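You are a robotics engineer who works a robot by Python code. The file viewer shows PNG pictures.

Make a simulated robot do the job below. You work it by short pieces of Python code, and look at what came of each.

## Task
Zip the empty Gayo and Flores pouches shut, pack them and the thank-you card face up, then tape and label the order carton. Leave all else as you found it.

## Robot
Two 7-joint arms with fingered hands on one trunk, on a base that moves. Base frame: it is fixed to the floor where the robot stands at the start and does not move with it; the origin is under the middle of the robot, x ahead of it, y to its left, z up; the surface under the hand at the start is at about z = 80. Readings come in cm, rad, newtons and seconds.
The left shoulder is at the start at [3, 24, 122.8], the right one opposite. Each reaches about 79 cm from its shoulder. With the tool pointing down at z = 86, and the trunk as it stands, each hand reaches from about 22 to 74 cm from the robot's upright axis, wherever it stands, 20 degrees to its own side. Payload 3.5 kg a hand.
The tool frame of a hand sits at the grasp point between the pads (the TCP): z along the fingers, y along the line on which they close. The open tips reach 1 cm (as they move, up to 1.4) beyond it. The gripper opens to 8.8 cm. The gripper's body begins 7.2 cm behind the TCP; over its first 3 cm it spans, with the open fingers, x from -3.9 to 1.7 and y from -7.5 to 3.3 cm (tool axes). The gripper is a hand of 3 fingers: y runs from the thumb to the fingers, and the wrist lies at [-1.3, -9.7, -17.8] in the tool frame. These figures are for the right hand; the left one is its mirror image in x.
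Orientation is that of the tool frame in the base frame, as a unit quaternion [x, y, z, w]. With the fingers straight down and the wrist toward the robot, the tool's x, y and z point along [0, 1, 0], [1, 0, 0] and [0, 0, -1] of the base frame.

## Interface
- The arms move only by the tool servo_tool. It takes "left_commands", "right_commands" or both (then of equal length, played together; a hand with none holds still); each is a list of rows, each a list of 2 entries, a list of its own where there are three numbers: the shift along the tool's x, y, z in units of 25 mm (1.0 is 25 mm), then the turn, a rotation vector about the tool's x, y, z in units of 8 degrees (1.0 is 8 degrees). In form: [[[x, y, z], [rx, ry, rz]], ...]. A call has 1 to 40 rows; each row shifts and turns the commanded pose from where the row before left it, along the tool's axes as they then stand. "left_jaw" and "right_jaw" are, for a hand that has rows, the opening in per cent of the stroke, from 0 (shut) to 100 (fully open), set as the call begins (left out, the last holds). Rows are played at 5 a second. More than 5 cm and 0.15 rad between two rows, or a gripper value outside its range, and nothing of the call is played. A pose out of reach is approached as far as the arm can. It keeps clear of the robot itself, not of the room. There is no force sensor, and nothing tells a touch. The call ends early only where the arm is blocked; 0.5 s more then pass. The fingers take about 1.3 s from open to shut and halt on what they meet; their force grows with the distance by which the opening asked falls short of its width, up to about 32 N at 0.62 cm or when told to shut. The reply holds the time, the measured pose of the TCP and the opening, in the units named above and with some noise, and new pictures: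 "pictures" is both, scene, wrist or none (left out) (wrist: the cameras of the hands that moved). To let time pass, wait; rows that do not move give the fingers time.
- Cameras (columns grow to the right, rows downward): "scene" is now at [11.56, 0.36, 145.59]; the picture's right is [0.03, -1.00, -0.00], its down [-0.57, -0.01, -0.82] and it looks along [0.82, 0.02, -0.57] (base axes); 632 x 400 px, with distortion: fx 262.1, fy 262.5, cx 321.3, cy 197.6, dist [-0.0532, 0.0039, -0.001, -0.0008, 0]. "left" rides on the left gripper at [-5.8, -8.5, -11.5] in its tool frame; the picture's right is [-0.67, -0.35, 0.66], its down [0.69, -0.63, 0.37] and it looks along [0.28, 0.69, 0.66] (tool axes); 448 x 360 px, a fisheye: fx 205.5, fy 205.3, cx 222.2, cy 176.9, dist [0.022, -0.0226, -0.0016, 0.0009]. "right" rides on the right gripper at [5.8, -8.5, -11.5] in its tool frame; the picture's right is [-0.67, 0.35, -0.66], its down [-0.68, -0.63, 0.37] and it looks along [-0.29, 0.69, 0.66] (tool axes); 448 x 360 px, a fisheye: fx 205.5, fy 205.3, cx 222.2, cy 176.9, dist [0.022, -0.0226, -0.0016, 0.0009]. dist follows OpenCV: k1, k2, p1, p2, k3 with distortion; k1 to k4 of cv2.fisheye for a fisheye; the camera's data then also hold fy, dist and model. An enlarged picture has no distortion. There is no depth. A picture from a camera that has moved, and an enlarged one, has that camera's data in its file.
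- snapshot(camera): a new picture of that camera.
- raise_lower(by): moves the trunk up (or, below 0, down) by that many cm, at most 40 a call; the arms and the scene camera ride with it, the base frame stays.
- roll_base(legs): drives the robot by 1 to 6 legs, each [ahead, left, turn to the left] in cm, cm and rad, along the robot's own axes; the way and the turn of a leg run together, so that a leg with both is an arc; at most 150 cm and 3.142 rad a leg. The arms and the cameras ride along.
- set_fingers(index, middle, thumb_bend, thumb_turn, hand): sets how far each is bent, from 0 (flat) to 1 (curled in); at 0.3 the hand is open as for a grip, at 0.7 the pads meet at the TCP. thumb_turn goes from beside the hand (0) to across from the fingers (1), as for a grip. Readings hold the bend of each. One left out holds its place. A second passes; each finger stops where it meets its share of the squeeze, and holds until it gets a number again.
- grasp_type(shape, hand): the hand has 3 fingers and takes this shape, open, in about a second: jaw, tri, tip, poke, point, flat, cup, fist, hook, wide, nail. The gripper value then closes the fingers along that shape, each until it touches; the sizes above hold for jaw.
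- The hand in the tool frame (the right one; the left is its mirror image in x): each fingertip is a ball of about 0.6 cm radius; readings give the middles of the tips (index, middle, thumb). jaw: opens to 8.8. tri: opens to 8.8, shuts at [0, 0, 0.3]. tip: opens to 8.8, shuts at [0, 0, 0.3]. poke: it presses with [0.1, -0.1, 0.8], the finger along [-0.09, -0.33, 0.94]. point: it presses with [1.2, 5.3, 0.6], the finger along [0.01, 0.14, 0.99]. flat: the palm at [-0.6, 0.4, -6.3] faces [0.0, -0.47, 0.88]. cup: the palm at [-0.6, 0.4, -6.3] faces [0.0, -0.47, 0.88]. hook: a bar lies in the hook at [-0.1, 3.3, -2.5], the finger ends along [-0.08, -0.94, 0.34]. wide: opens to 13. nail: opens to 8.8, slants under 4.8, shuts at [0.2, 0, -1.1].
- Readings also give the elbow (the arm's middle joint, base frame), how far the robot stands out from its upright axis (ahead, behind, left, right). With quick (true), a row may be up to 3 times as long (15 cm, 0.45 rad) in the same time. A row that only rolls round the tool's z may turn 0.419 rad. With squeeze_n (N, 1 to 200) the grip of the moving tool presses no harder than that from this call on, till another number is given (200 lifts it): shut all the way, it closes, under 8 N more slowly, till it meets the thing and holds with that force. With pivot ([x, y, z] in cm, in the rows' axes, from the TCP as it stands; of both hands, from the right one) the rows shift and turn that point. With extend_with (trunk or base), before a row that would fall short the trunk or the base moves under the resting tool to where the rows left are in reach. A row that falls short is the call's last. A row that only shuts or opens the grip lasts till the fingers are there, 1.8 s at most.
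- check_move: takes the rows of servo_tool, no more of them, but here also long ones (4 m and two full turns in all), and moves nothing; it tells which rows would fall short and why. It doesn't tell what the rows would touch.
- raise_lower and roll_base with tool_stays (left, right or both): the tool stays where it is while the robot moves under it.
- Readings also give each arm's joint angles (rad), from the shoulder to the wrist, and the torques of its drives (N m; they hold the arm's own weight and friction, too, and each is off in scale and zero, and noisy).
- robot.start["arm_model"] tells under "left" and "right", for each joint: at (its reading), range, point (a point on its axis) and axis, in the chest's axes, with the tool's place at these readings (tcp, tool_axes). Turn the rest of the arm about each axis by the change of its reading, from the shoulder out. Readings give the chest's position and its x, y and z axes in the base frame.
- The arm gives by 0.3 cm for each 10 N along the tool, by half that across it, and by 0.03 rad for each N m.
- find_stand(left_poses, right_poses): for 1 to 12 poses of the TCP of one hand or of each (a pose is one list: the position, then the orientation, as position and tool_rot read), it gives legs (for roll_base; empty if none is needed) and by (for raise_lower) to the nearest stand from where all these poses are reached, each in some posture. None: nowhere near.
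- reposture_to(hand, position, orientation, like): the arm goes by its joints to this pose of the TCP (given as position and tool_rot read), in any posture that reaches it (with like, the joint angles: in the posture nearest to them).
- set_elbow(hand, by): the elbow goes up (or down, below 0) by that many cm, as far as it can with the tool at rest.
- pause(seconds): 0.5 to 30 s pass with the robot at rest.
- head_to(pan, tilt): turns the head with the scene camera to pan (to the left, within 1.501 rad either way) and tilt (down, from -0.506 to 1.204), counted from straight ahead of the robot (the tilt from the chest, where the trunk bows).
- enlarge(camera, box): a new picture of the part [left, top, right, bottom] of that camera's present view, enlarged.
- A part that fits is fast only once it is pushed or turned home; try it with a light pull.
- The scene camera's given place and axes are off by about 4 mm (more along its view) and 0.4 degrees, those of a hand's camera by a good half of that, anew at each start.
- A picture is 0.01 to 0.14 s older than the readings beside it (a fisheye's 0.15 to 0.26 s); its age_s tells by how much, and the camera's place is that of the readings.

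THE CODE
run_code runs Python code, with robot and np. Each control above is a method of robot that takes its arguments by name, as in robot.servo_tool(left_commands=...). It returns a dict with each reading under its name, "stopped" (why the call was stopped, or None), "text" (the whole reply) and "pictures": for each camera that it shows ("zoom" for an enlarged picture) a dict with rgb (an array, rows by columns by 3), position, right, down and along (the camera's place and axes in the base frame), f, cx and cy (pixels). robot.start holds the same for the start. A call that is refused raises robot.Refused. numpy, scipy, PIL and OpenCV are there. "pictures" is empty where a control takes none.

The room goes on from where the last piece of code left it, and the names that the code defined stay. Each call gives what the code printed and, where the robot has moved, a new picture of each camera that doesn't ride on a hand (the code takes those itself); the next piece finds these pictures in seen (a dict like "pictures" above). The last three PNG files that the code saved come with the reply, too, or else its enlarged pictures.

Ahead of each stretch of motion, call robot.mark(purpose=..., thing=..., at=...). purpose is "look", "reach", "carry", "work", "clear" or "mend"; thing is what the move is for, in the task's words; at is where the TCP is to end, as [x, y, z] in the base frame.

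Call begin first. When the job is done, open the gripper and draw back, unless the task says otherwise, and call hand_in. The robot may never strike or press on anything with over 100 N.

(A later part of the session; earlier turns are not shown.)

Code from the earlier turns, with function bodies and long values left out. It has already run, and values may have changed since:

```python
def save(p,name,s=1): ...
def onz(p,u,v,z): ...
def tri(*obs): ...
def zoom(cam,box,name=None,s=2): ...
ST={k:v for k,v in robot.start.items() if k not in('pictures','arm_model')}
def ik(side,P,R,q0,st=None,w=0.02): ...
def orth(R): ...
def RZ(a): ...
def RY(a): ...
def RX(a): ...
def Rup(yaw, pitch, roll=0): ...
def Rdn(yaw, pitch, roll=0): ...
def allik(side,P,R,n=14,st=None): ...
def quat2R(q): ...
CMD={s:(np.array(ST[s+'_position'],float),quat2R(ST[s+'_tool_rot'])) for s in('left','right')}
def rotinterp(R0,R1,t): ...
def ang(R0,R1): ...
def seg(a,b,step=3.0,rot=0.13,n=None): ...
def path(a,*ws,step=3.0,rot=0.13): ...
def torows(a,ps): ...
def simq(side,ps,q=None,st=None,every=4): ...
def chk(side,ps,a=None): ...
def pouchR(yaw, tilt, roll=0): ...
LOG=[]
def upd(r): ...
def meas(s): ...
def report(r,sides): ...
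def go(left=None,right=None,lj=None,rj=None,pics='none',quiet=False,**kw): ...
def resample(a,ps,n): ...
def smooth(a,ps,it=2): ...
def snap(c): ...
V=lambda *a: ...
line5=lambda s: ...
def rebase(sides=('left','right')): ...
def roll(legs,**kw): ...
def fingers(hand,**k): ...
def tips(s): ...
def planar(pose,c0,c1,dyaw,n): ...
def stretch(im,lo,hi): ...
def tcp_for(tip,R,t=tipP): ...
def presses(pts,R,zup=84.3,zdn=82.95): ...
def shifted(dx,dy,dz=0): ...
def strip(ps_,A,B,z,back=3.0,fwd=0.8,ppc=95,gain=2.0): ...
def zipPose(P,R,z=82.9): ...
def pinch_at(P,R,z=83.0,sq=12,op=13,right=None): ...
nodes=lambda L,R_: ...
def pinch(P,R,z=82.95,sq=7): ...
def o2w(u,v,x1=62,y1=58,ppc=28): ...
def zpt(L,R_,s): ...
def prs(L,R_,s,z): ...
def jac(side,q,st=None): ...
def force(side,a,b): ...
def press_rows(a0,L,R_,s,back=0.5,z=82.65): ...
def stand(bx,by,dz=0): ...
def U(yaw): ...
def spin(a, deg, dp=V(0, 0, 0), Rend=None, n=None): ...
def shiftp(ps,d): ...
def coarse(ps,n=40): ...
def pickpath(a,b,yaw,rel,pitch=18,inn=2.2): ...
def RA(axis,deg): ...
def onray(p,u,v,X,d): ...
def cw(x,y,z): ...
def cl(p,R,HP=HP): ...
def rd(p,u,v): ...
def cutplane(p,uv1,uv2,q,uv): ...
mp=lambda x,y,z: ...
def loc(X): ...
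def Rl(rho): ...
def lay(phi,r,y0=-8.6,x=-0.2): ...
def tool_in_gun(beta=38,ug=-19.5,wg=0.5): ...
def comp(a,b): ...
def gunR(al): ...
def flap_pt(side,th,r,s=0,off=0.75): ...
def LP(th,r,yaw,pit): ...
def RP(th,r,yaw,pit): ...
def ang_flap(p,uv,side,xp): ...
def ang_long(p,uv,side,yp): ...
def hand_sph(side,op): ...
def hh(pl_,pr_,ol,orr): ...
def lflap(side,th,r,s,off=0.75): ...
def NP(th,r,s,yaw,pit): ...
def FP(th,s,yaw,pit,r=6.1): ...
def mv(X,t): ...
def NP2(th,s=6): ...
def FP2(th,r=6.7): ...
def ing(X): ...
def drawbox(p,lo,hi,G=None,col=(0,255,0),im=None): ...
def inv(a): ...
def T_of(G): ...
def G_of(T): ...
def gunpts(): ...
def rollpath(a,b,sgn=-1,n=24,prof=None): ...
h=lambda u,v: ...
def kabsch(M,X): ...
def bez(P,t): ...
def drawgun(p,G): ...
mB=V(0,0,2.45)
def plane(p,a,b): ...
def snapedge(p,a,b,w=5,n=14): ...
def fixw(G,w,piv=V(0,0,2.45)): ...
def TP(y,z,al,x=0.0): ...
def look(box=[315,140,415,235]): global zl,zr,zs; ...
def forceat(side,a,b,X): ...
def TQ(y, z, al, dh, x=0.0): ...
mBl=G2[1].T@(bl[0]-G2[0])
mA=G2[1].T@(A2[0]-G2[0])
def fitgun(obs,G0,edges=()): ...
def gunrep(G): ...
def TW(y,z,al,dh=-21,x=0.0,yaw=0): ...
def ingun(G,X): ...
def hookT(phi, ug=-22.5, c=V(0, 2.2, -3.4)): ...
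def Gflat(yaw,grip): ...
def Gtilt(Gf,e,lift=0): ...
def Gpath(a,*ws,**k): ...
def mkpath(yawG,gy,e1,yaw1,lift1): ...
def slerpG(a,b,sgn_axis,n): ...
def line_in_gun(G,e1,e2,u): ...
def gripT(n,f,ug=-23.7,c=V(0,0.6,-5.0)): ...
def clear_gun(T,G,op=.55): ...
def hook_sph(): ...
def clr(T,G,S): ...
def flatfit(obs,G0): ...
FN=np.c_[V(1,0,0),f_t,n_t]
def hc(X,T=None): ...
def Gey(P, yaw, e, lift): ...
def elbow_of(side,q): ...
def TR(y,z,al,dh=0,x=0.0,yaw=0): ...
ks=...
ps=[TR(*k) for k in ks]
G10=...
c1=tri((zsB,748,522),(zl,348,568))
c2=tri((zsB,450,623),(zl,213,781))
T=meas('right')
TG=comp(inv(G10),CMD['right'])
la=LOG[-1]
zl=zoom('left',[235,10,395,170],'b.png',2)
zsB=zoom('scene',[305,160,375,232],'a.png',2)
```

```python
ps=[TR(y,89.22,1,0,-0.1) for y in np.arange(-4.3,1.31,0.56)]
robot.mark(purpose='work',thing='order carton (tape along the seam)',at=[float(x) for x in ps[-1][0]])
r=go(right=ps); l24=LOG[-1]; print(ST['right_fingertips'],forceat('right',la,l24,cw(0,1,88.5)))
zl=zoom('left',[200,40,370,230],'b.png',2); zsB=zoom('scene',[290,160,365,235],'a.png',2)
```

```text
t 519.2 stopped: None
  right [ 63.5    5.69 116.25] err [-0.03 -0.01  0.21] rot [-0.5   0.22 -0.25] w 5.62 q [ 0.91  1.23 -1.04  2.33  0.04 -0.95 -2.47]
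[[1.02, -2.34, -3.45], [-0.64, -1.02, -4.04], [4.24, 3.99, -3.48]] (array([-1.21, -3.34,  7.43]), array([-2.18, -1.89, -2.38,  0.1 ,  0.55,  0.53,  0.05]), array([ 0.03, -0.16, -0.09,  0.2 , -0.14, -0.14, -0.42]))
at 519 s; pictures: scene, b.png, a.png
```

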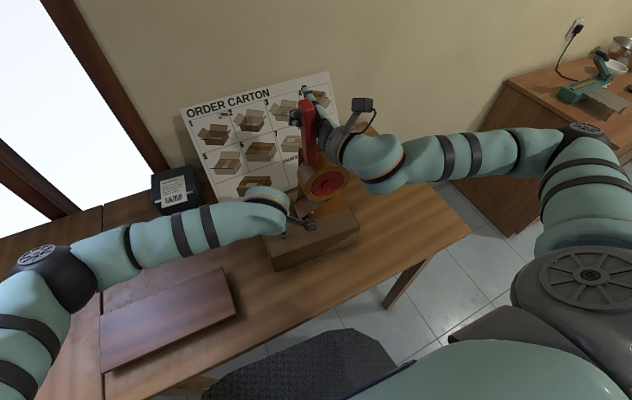

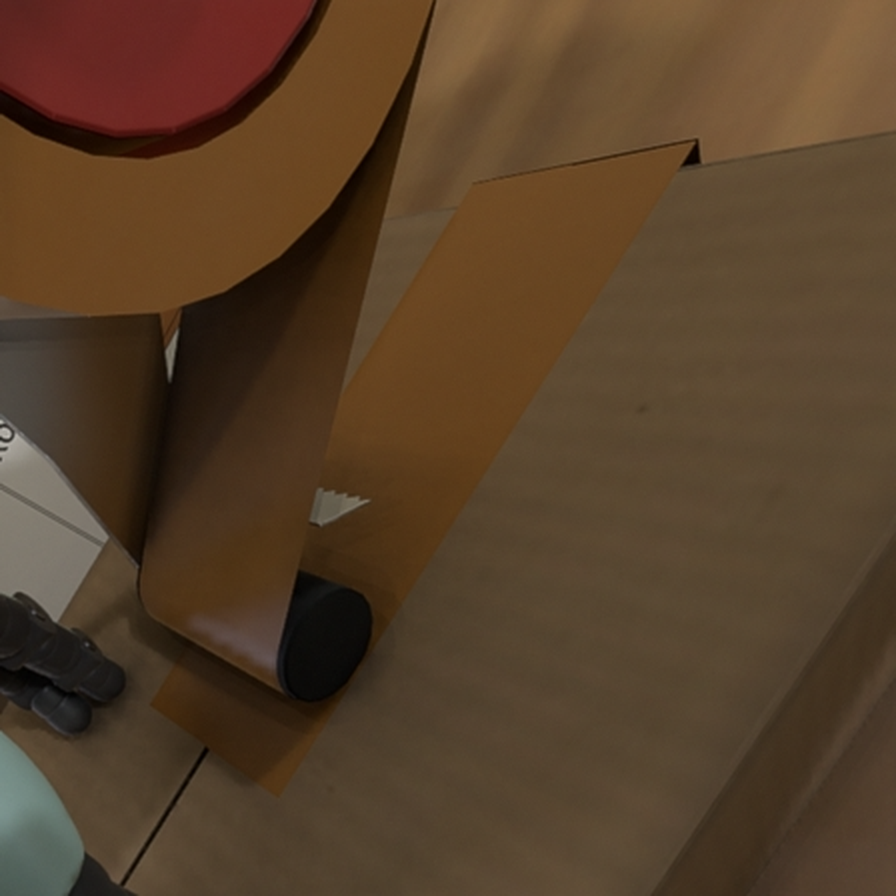

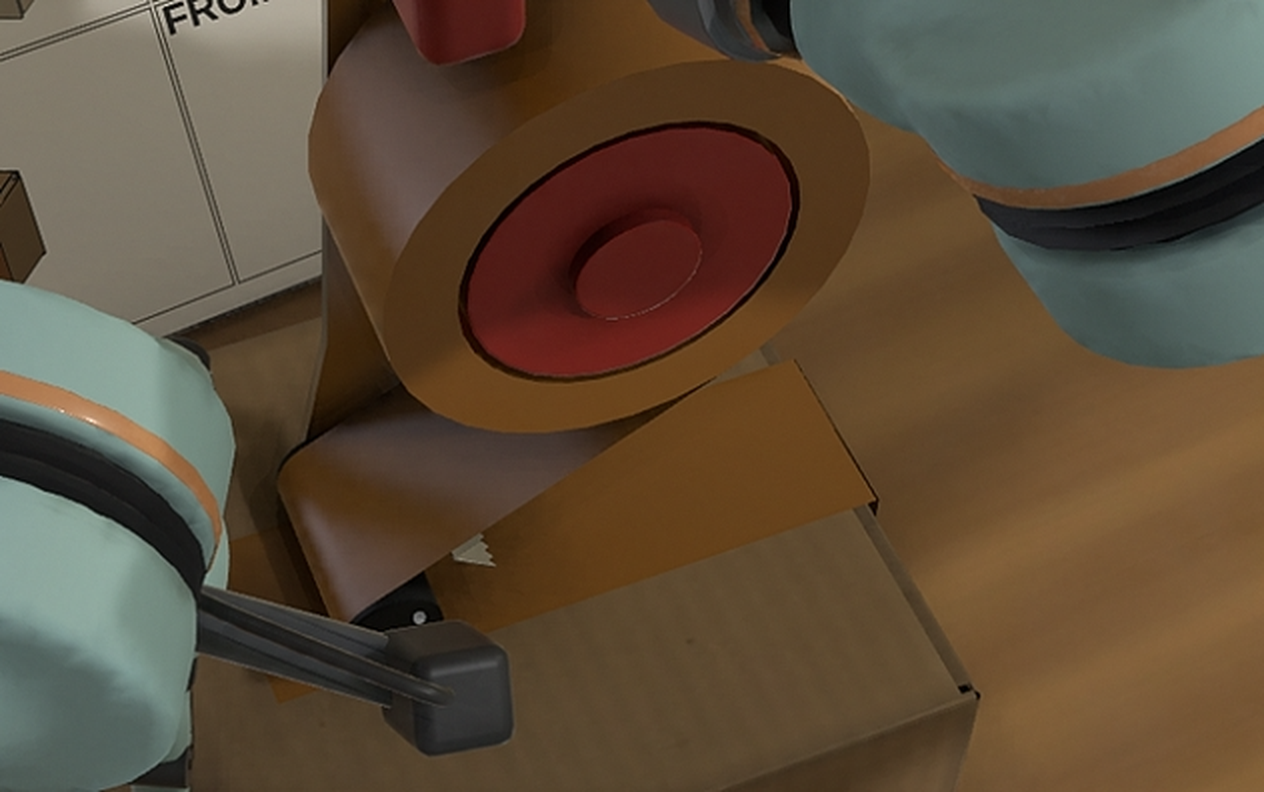

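```python
Rl=Rdn(-8,52); Lp=(cw(-6.3,6.0,89.45),Rl)
a=CMD['left']; am_=meas('left')
Lps=smooth(a,path(a,(cw(-0.2,6.1,90.2),a[1],0.7),(cw(-0.8,7.8,92.3),a[1],1.5),(cw(-6.3,7.0,92.5),Rdn(-10,58),2.0),(Lp[0]+V(0,0,0.9),Rl,1.0),step=2,rot=.12),1); print(len(Lps))
chk('left',Lps); ql=simq('left',Lps,every=20); print('left elbow',elbow_of('left',ql),'wrist',Lp[0]+Rl@V(1.3,-9.7,-17.8))
def segd(a,b,c,d):
    s=np.linspace(0,1,15)[:,None]; A=a+(b-a)*s; B=c+(d-c)*s; return np.linalg.norm(A[:,None]-B[None],axis=2).min()
q=np.array(ST['right_joint angles']); prev=CMD['right']; Wl=Lp[0]+Rl@V(1.3,-9.7,-17.8)
for k in [(6,89.2,1),(10.3,89.2,5),(11.5,89.0,40),(12.5,87.5,75),(12.5,82.5,75),(12.5,82.5,35),(12.5,82.5,20)]:
    for T in path(prev,TR(*k)): q,e=ik('right',*T,q,w=.3)
    prev=T; W=T[0]+T[1]@V(-1.3,-9.7,-17.8); E=elbow_of('right',q)
    print(k,'wrist',W,'elbow',E,q,round(e,1),hh(Lp,T,.2,.1),'fore-fore %.1f fore-upper %.1f'%(segd(W,E,Wl,elbow_of('left',ql)),segd(W,E,V(17.5,41,122.8),elbow_of('left',ql))))
```

```text
12
every row is in reach
left fingertips at the last pose, as now bent (base frame): [[57.1, 7.8, 92.6], [57.1, 9.2, 92.6], [50.4, 9.2, 87.4]]
0 [59.75  8.84 89.52] [ 1.19  0.3  -1.36  1.59  0.96 -1.51  1.77] 0.0
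11 [53.65  8.87 90.35] [ 0.92  0.2  -1.6   1.79  0.22 -2.08  2.41] 0.0
left elbow [ 41.42  40.38 103.3 ] wrist [35.41 12.74 97.5 ]
(6, 89.2, 1) wrist [ 46.51  -0.53 115.24] elbow [ 38.94 -28.25 115.84] [ 0.96  1.05 -1.08  2.3   0.09 -1.1  -2.5 ] 0.0 (13.9, (6, 12)) fore-fore 24.8 fore-upper 42.8
(10.3, 89.2, 5) wrist [ 46.49   5.61 115.83] elbow [ 43.02 -22.89 114.44] [ 1.06  0.84 -1.13  2.23  0.21 -1.3  -2.57] 0.0 (12.2, (12, 13)) fore-fore 22.6 fore-upper 37.2
(11.5, 89.0, 40) wrist [ 46.43  23.45 115.14] elbow [ 48.35  -5.21 115.51] [ 1.34  0.28 -1.31  1.78  0.59 -1.72 -2.91] 0.0 (13.4, (13, 13)) fore-fore 17.0 fore-upper 21.0
(12.5, 87.5, 75) wrist [ 46.38  37.79 103.69] elbow [ 40.37  15.26 121.61] [ 1.84 -0.4  -2.17  0.92  1.26 -1.31 -3.  ] 0.9 (18.0, (12, 13)) fore-fore 5.5 fore-upper 5.6
(12.5, 82.5, 75) wrist [46.38 37.79 98.69] elbow [ 40.52  13.8  116.73] [ 1.62 -0.4  -2.14  0.84  1.05 -1.34 -3.  ] 2.0 (17.2, (12, 13)) fore-fore 5.3 fore-upper 7.1
(12.5, 82.5, 35) wrist [ 46.43  22.13 109.33] elbow [ 48.86   0.22 127.79] [ 1.82  0.23 -1.95  1.74  0.68 -1.53 -2.17] 0.0 (8.3, (12, 13)) fore-fore 12.8 fore-upper 19.9
(12.5, 82.5, 20) wrist [ 46.46  14.96 110.18] elbow [ 49.55  -7.42 127.97] [ 1.75  0.47 -1.94  1.96  0.44 -1.57 -1.93] 0.0 (6.2, (12, 13)) fore-fore 15.5 fore-upper 26.8
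at 519 s; pictures: scene
```

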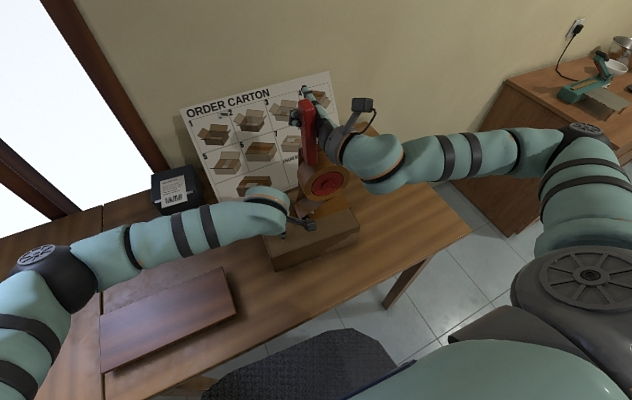

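```python
robot.mark(purpose='reach',thing='order carton (steady it at the near edge)',at=[float(x) for x in Lp[0]])
r=go(left=Lps[:4]); r=go(left=Lps[4:],lj=12); lb=LOG[-1]; print(ST['left_elbow'],[loc(t) for t in tips('left')])
zsB=zoom('scene',[255,160,375,280],'a.png',2); pl=snap('left'); save(pl,'b.png',2)
```

```text
t 520.5 stopped: None
  left [58.83 10.33 92.12] err [-0.12 -0.1   0.07] rot [-0.26  0.1   0.11] w 7.66 q [ 1.2   0.37 -1.33  1.74  0.98 -1.62  1.85]
t 523.1 stopped: None
  left [53.69  8.77 90.37] err [ 0.04 -0.1   0.02] rot [-0.12  0.06  0.16] w 0.84 q [ 0.93  0.19 -1.61  1.8   0.24 -2.1   2.43]
[41.64, 40.29, 103.6] [array([-5.26,  5.21, 90.79]), array([-5.02,  6.65, 90.72]), array([-6.91,  5.97, 89.48])]
at 523 s; pictures: scene, a.png, b.png
```

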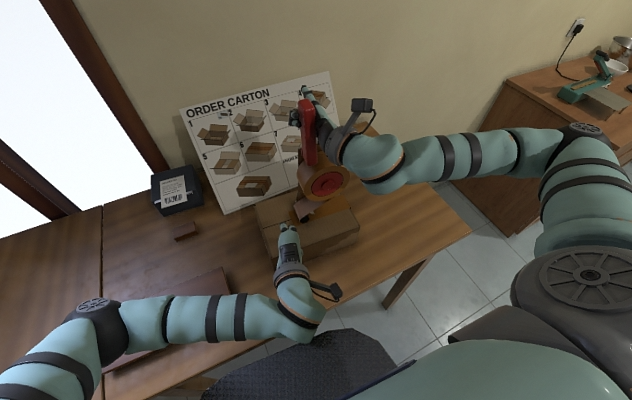

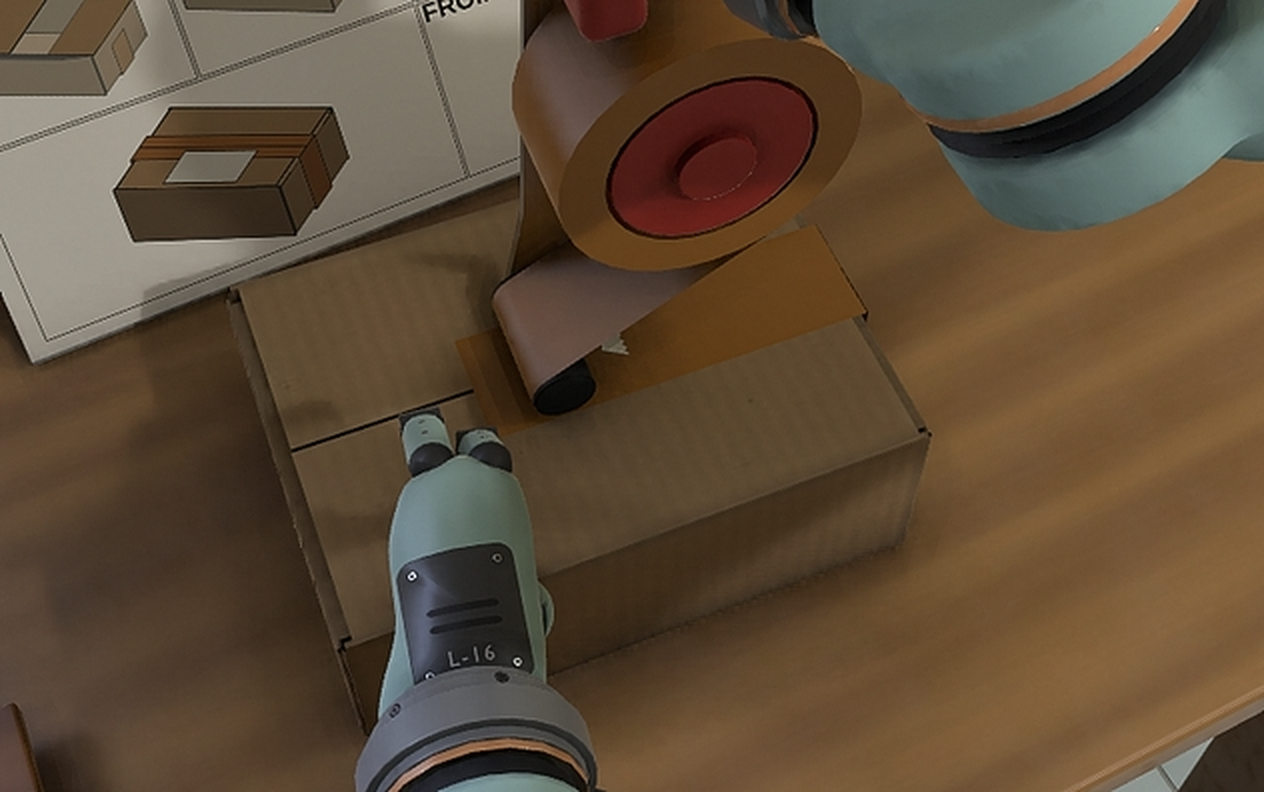

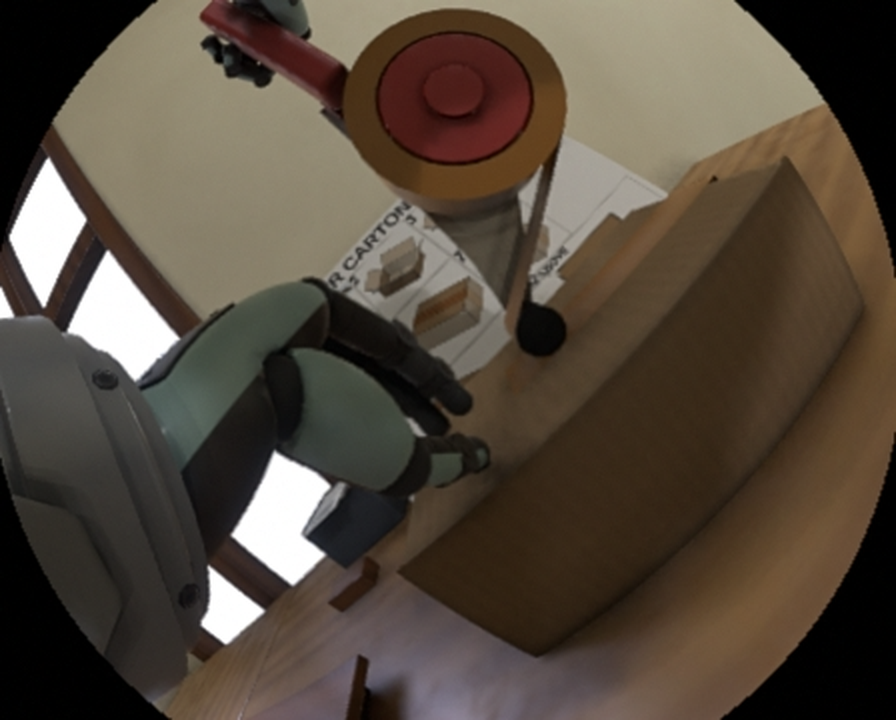

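```python
r=robot.set_elbow(hand='left',by=-12); upd(r); print(r['stopped'],ST['left_elbow'],ST['left_joint angles'],meas('left')[0]-CMD['left'][0],meas('right')[0]-CMD['right'][0])
def endrun(al):
    return [TR(*k) for k in [(6,89.2,1),(10.0,89.2,3),(10.8,89.2,20),(11.3,89.1,40),(12.0,88.6,55),(12.5,87.5,al),(12.5,85,al),(12.5,82.6,al),(12.5,82.6,50),(12.5,82.6,35)]]
for al in(60,68,76): print(al); chk('right',endrun(al))
```

```text
None [20.99, 37.05, 92.93] [0.136, -0.054, -0.995, 1.787, -0.689, -1.241, 1.389] [ 0.04 -0.1   0.05] [ 0.12 -0.08  0.17]
60
every row is in reach
right fingertips at the last pose, as now bent (base frame): [[60.3, 30.4, 106.1], [60.6, 28.8, 104.6], [66.3, 27.6, 108.7]]
68
right hand would fall short: row 8 (row 8: the arm would meet the robot's body; short by 2.4 cm and 0.0 rad; another posture of the arm reaches the last pose; with extend_with the robot looks for a place from which the rows are in reach)
right fingertips at the last pose, as now bent (base frame): [[60.3, 30.4, 106.1], [60.6, 28.8, 104.6], [66.3, 27.6, 108.7]]
76
right hand would fall short: row 6, 7, 8, 9 (row 6: the arm would meet the robot's body; short by 3.4 cm and 0.105 rad; another posture of the arm reaches the last pose; with extend_with the robot looks for a place from which the rows are in reach)
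right fingertips at the last pose, as now bent (base frame): [[60.3, 30.3, 106.1], [60.6, 28.8, 104.6], [66.3, 27.6, 108.7]]
at 525 s; pictures: scene
```

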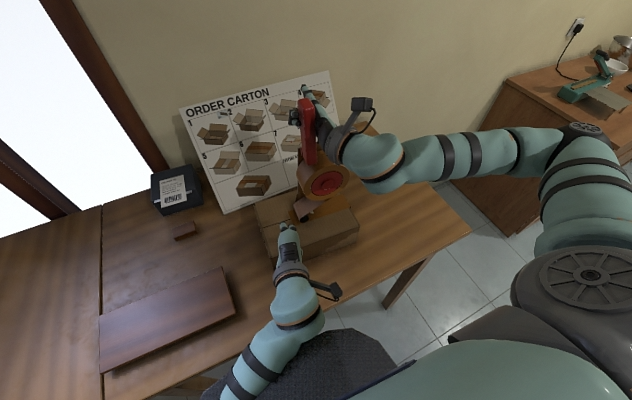

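```python
ys=np.arange(1.85,10.41,0.57); ps=[TR(y,89.22,1+3*i/len(ys),0,-0.15) for i,y in enumerate(ys)]
Lp=(cw(-6.3,6.0,89.3),Rl)
robot.mark(purpose='work',thing='order carton (tape along the seam)',at=[float(x) for x in ps[-1][0]])
r=go(right=ps,left=path(CMD['left'],Lp,step=.3),lj=0); l25=LOG[-1]; print(ST['right_fingertips'],forceat('right',l24,l25,cw(0,10,88.5)),[loc(t) for t in tips('left')],ST['left_fingertips'])
zsB=zoom('scene',[255,140,375,260],'a.png',2); pl=snap('left'); save(pl,'b.png',2)
```

```text
t 528.2 stopped: None
  left [53.6   8.76 89.27] err [-0.05 -0.11 -0.03] rot [-0.04  0.13  0.18] w 0.01 q [ 0.17 -0.03 -1.03  1.75 -0.68 -1.27  1.47]
  right [ 63.61  16.02 115.86] err [ 0.16 -0.09 -0.07] rot [-0.95  0.32 -0.43] w 5.62 q [ 1.06  0.85 -1.13  2.25  0.23 -1.32 -2.56]
[[1.02, -2.34, -3.45], [-0.64, -1.02, -4.04], [4.24, 3.99, -3.48]] (array([-1.41, -3.21,  1.42]), array([ 1.79, -1.72, -1.12, -0.04,  0.33,  0.11,  0.13]), array([ 1.55, -0.42, -1.39, -0.17,  0.48, -0.41, -0.44])) [array([-6.22,  5.28, 89.07]), array([-5.96,  6.84, 89.04]), array([-5.83,  5.96, 89.6 ])] [[-0.59, 0.05, 0.29], [0.99, 0.07, 0.34], [0.14, 0.61, 0.05]]
at 529 s; pictures: scene, a.png, b.png
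```

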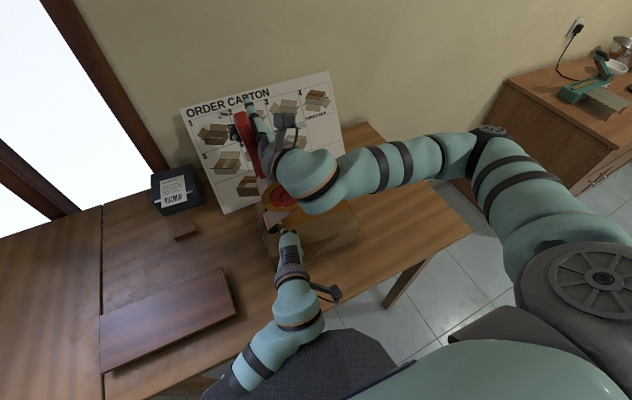

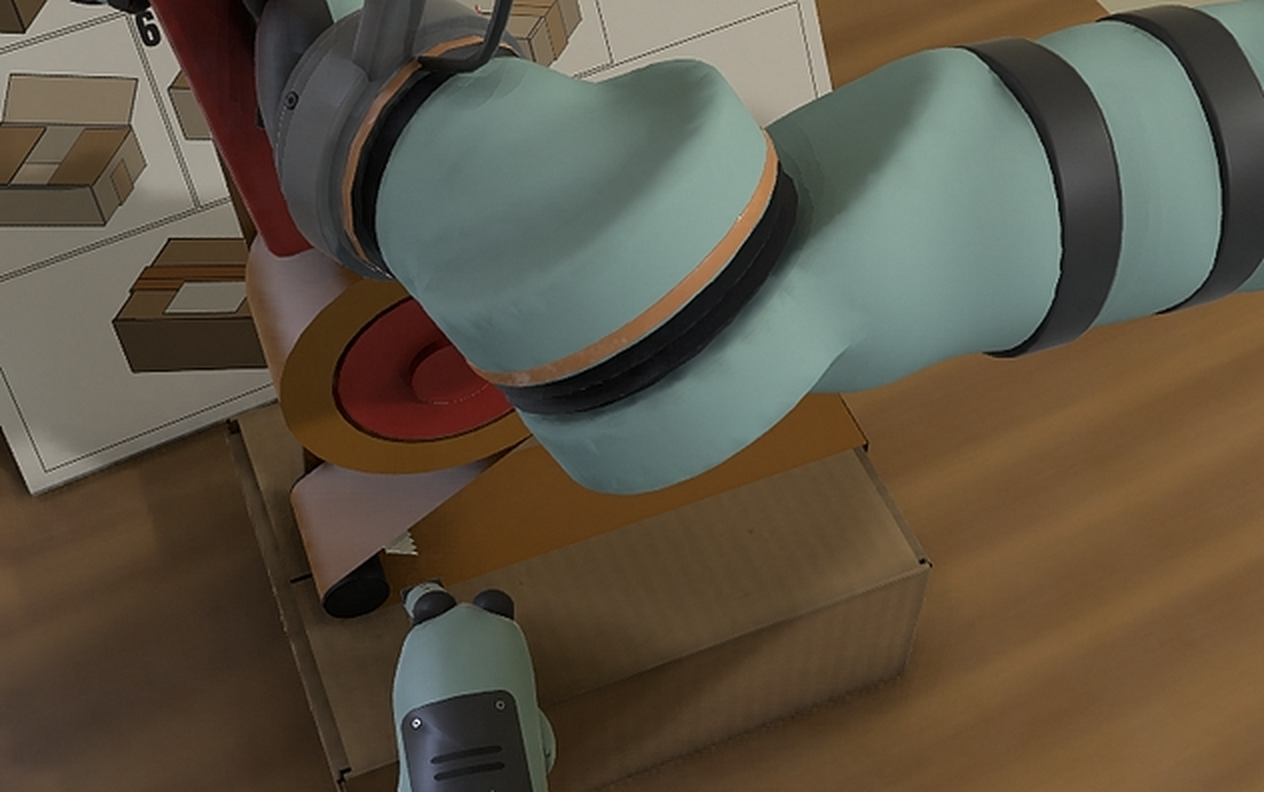

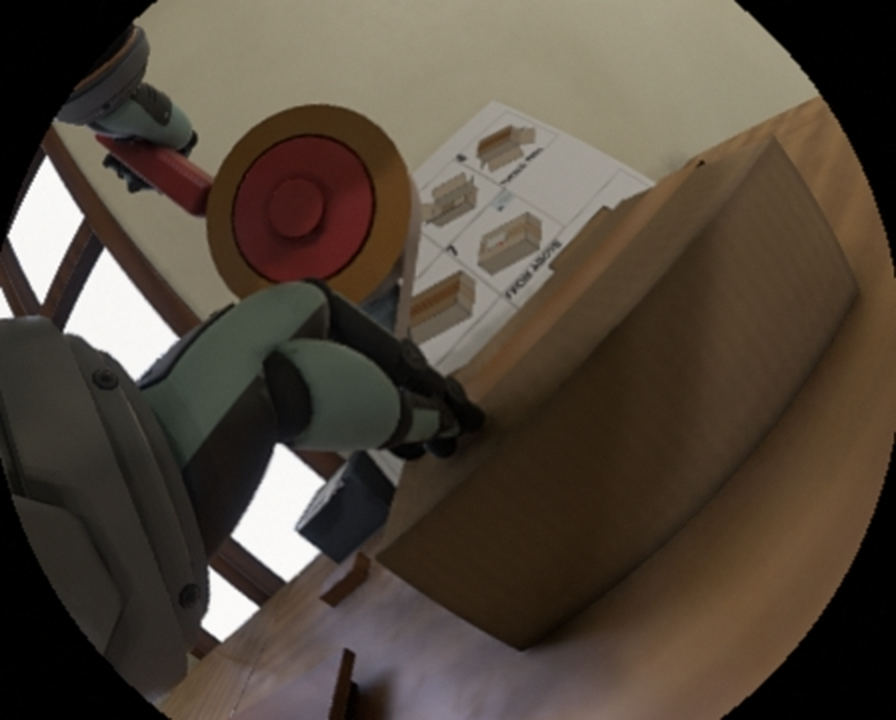

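```python
ps=[TR(y,89.18,4,0,-0.15) for y in(10.7,11.0,11.3,11.55)]
Lp=(cw(-6.3,6.0,88.85),Rl)
r=go(right=ps,left=path(CMD['left'],Lp,step=.15)); l26=LOG[-1]; print(ST['right_fingertips'],forceat('right',l25,l26,cw(0,10,88.5)),force('left',l25,l26),[loc(t) for t in tips('left')])
zsB=zoom('scene',[255,195,305,250],'a.png',2)
```

```text
t 532.1 stopped: None
  left [53.61  8.84 89.36] err [-0.04 -0.03  0.51] rot [-0.01 -0.23  0.02] w 0.01 q [ 0.17 -0.02 -1.03  1.75 -0.69 -1.26  1.47]
  right [ 63.54  17.41 116.01] err [0.1  0.06 0.13] rot [-0.88  0.05 -0.38] w 5.62 q [ 1.07  0.81 -1.13  2.23  0.23 -1.35 -2.56]
[[1.02, -2.34, -3.45], [-0.64, -1.02, -4.04], [4.24, 3.99, -3.48]] (array([-1.51, -1.21, -0.63]), array([ 0.81, -0.44,  0.88, -0.13, -0.41, -0.17, -0.15]), array([-0.04, -0.2 ,  0.07, -0.03,  0.08, -0.17, -0.26])) [-1.58  1.98  8.3 ] [array([-6.21,  5.36, 89.16]), array([-5.88,  6.84, 89.19]), array([-5.82,  6.04, 89.7 ])]
at 532 s; pictures: scene, a.png
```

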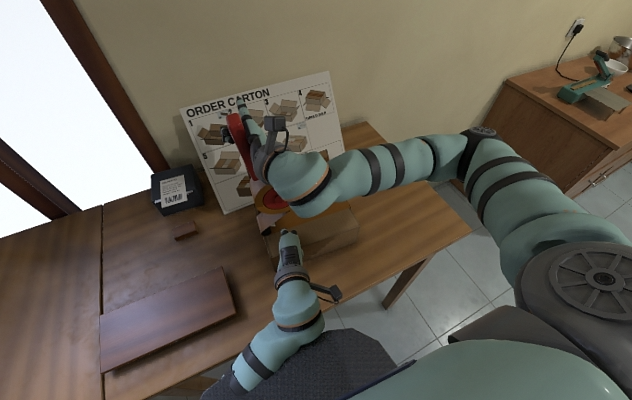

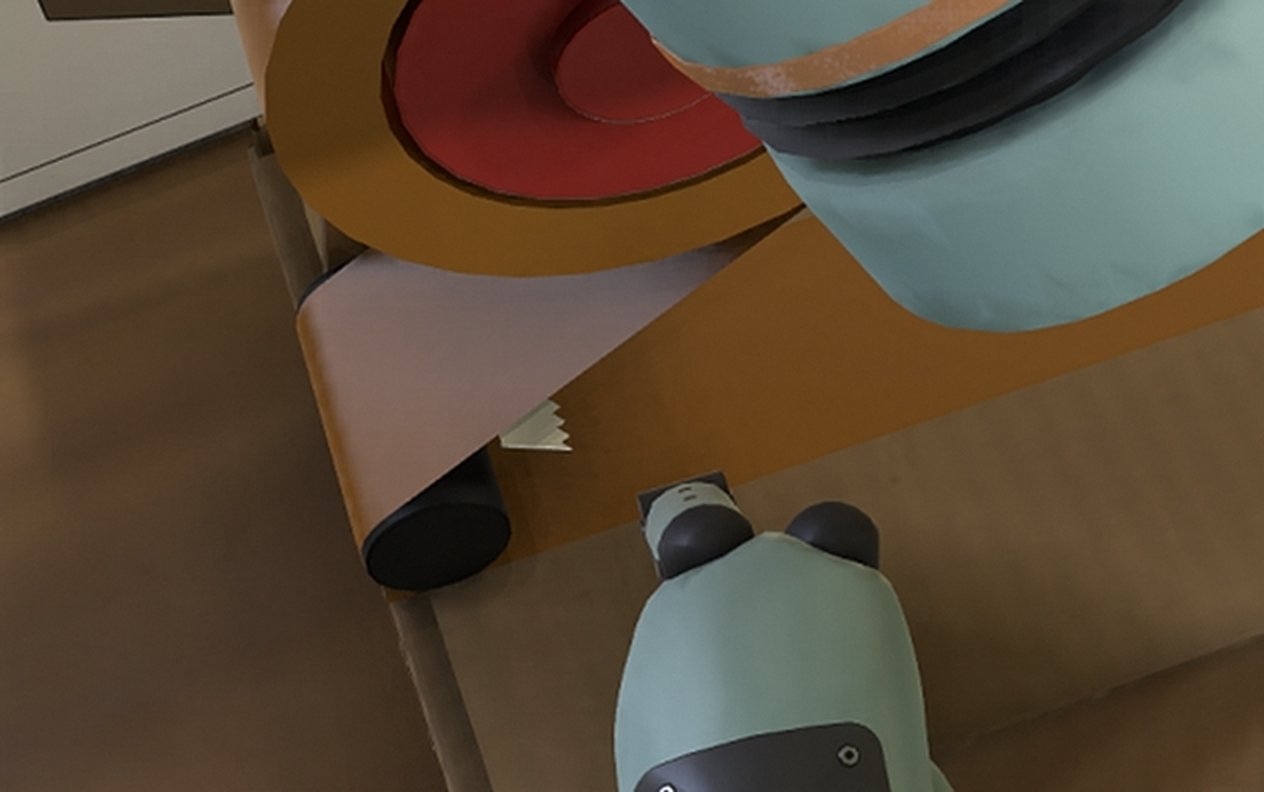

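```python
kf=[(11.7,89.75,7),(12.2,90.1,20),(12.9,90.2,35),(13.6,89.9,50),(14.0,89.2,62)]
ps=path(CMD['right'],*[TR(y,z,al,0,-0.15) for y,z,al in kf],step=2.6,rot=.09); print(len(ps))
r=chk('right',ps+[TR(*k) for k in[(12.3,87.5,62),(12.3,85,62),(12.3,82.5,62)]])
if 'every row' in r['text']:
    robot.mark(purpose='work',thing='order carton (tape down the left end wall)',at=[float(x) for x in ps[-1][0]])
    r=go(right=ps); l27=LOG[-1]; print(ST['right_fingertips'],ST['right_elbow'])
    G=comp(meas('right'),inv(TG))
    zsB=zoom('scene',[190,140,330,280],None,2); save(drawgun(zsB,G),'a.png'); pl=snap('left'); save(drawgun(pl,G),'b.png',2); pr=snap('right'); save(pr,'c.png',2)
```

```text
13
every row is in reach
right fingertips at the last pose, as now bent (base frame): [[60.4, 39.2, 96.6], [60.7, 37.1, 96.0], [66.4, 37.9, 100.1]]
t 537.3 stopped: None
  right [ 63.59  41.1  100.68] err [ 0.23  0.02 -0.21] rot [ 0.3   0.03 -0.39] w 5.61 q [ 1.64 -0.11 -1.65  1.22  0.89 -1.61 -2.98]
[[1.02, -2.34, -3.45], [-0.66, -1.23, -3.73], [3.95, 4.17, -3.5]] [45.81, 8.24, 120.03]
at 538 s; pictures: scene, a.png, b.png, c.png
```

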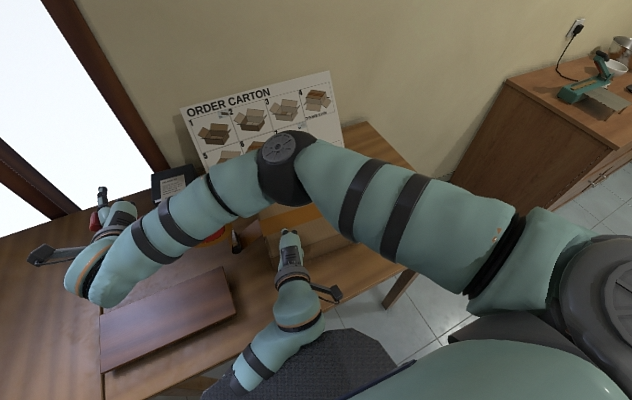

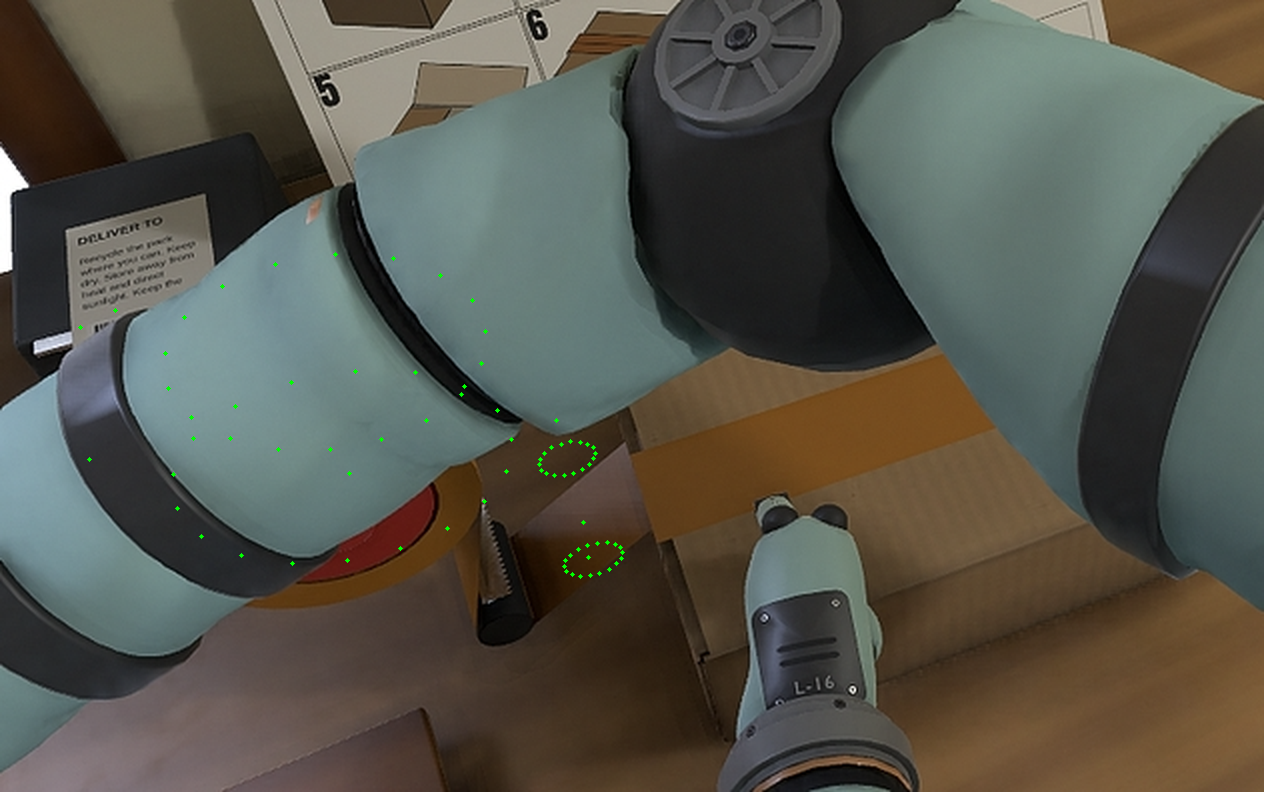

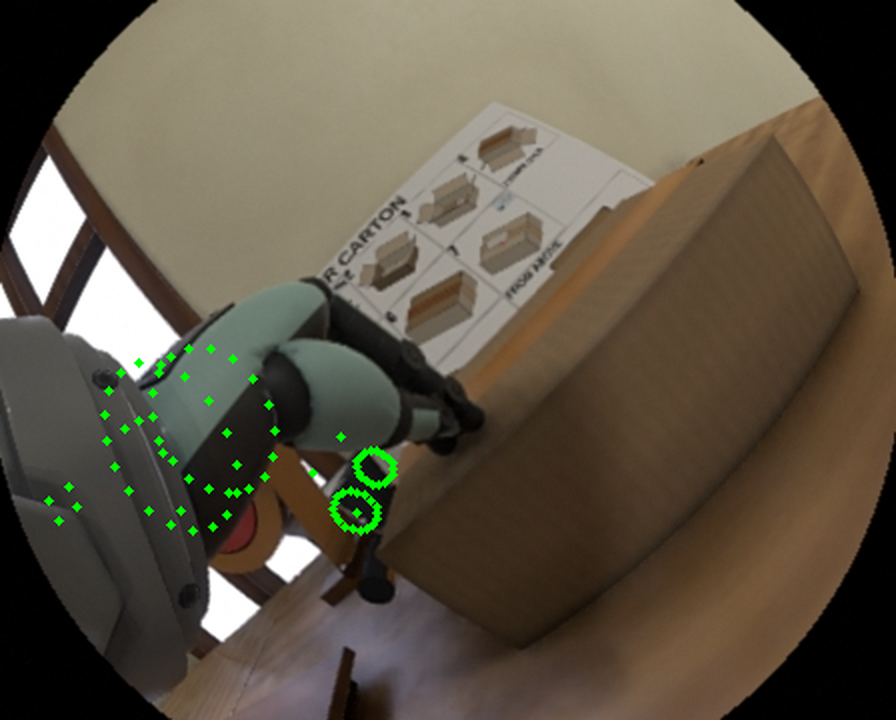

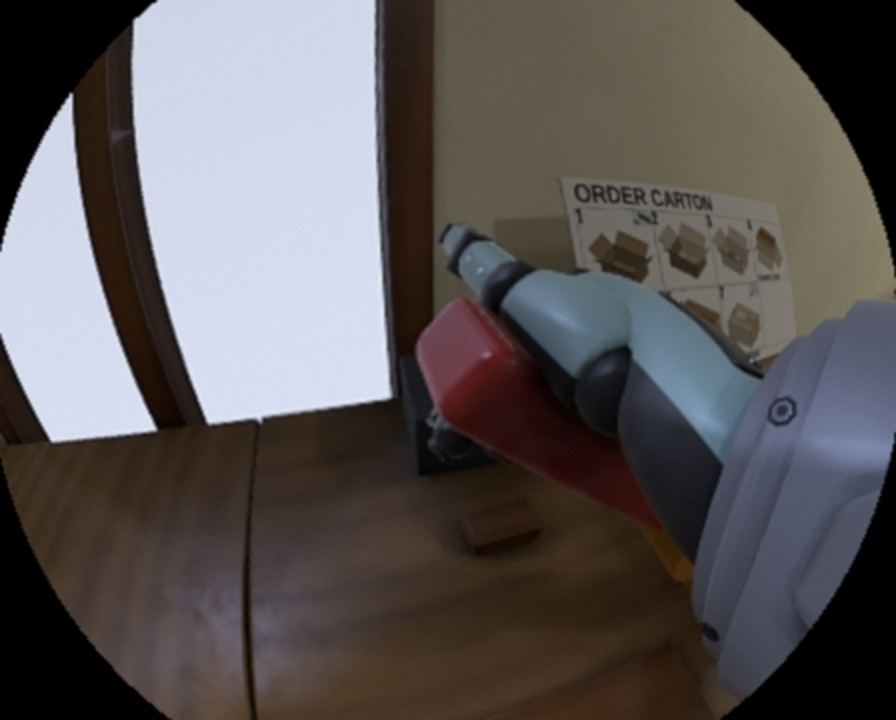

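```python
zsB=zoom('scene',[195,205,285,275],'a.png',2); zl=zoom('left',[90,205,220,335],'b.png',2); zr=zoom('right',[180,110,360,300],'c.png',2); zsC=zoom('scene',[70,170,150,260],None,1)
```

```text
at 542 s; pictures: a.png, b.png, c.png
```

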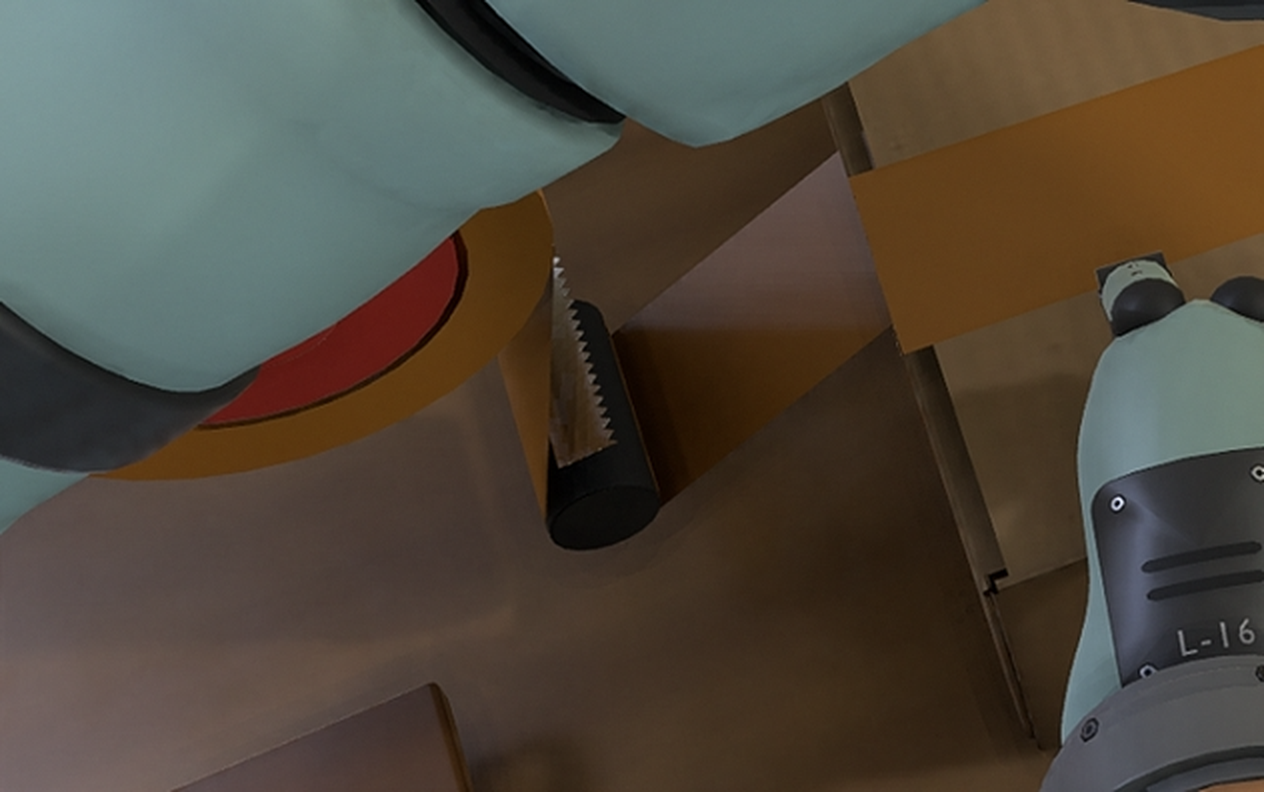

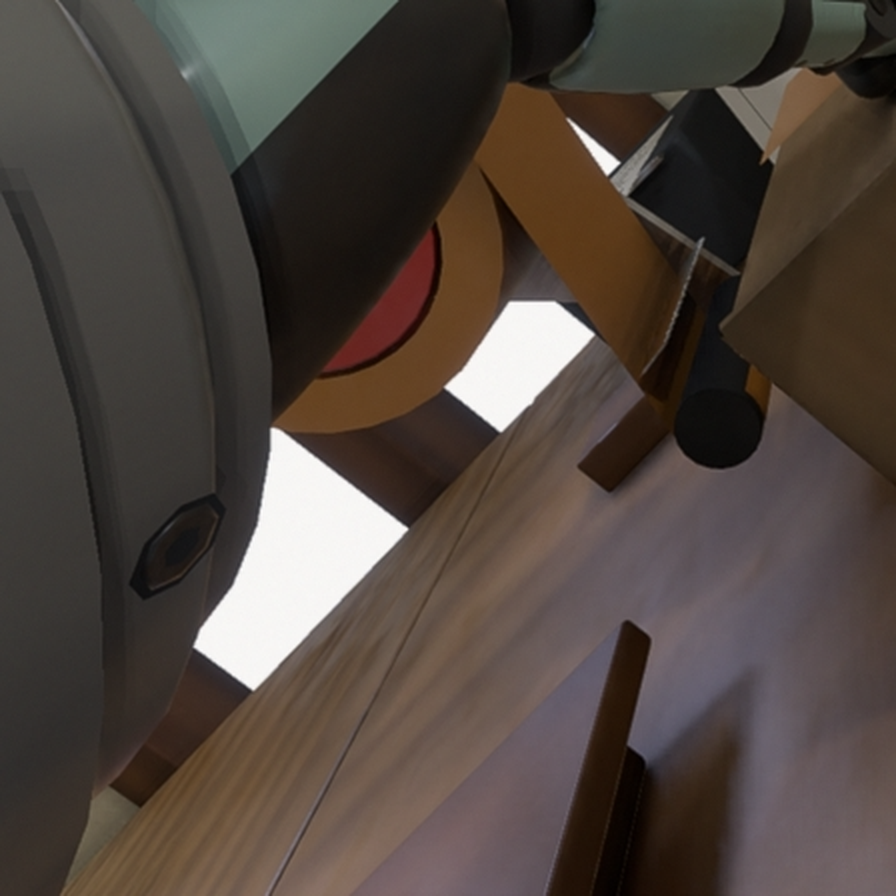

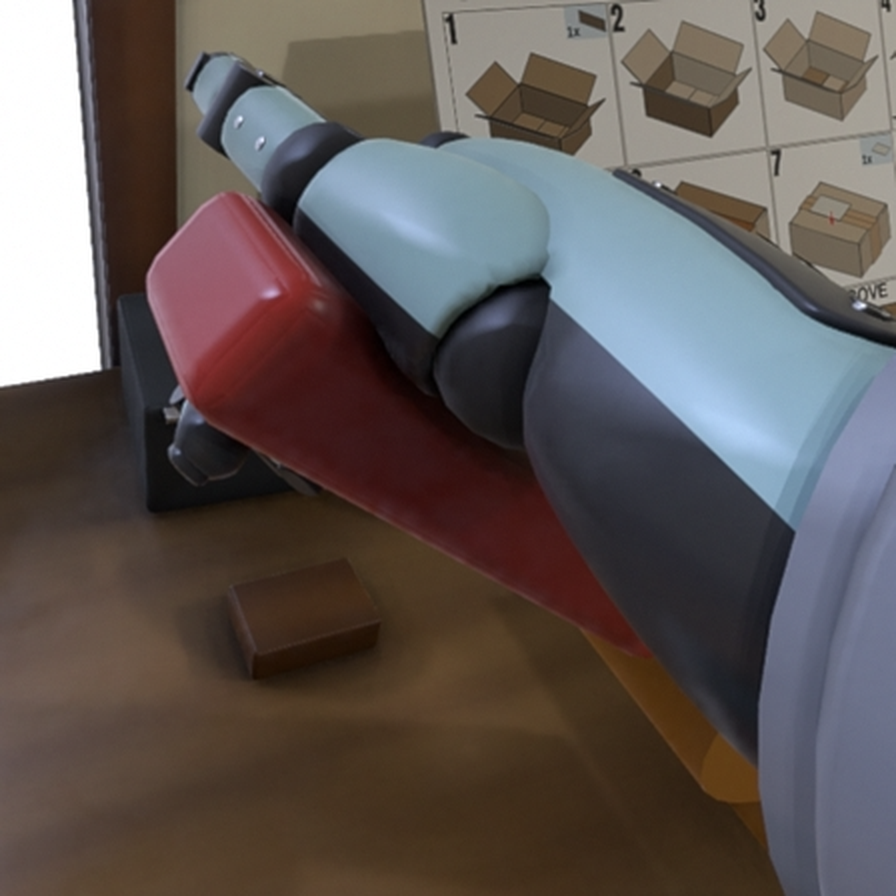

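```python
G11=fitgun([(zsB,mB,604,518),(zl,mB,718,429),(zsB,mBl,616,443),(zl,mBl,668,330),(zsB,V(-1.13,2.54,-2.3),556,256),(zl,V(-1.13,2.54,-2.3),703,238)],(cw(0,17.3,83.5),gunR(47)),[(zsB,(615,335),(658,495))])
print([ingun(G11,t) for t in tips('right')]); T=meas('right'); print('axes in (x,f,n)',(FN.T@T[1].T@G11[1]).round(2))
ck=tri((zsB,990,593),(zl,722,326)); print('carton corner',loc(ck[0]),ck[1], loc(onz(zsB,905,353,88.5)),loc(onz(zsB,849,177,88.5)),loc(onz(zsB,1042,748,80)))
save(drawgun(zsB,G11),'a.png'); save(drawgun(zl,G11),'b.png')
```

```text
res [0.12 0.07 0.21 0.14 0.26 0.12] [-0.]
roller [ 0.95 18.75 84.2 ] alpha 46.3 w yaw 3.2 pitch -1.9 TCP in gun [-25.22  -1.44  -4.41] tool z in gun [ 0.07 -0.86 -0.5 ]
[array([-27.17,   0.47,  -1.1 ]), array([-25.25,   1.1 ,  -1.35]), array([-27.9 ,   4.03,  -7.25])]
axes in (x,f,n) [[-0.95  0.1  -0.31]
 [ 0.31  0.03 -0.95]
 [-0.08 -0.99 -0.06]]
carton corner [-8.55 11.2  88.48] 0.05 [-2.64 11.46 88.5 ] [ 2.12 11.51 88.5 ] [-8.41 11.1  80.  ]
at 542 s; pictures: a.png, b.png
```

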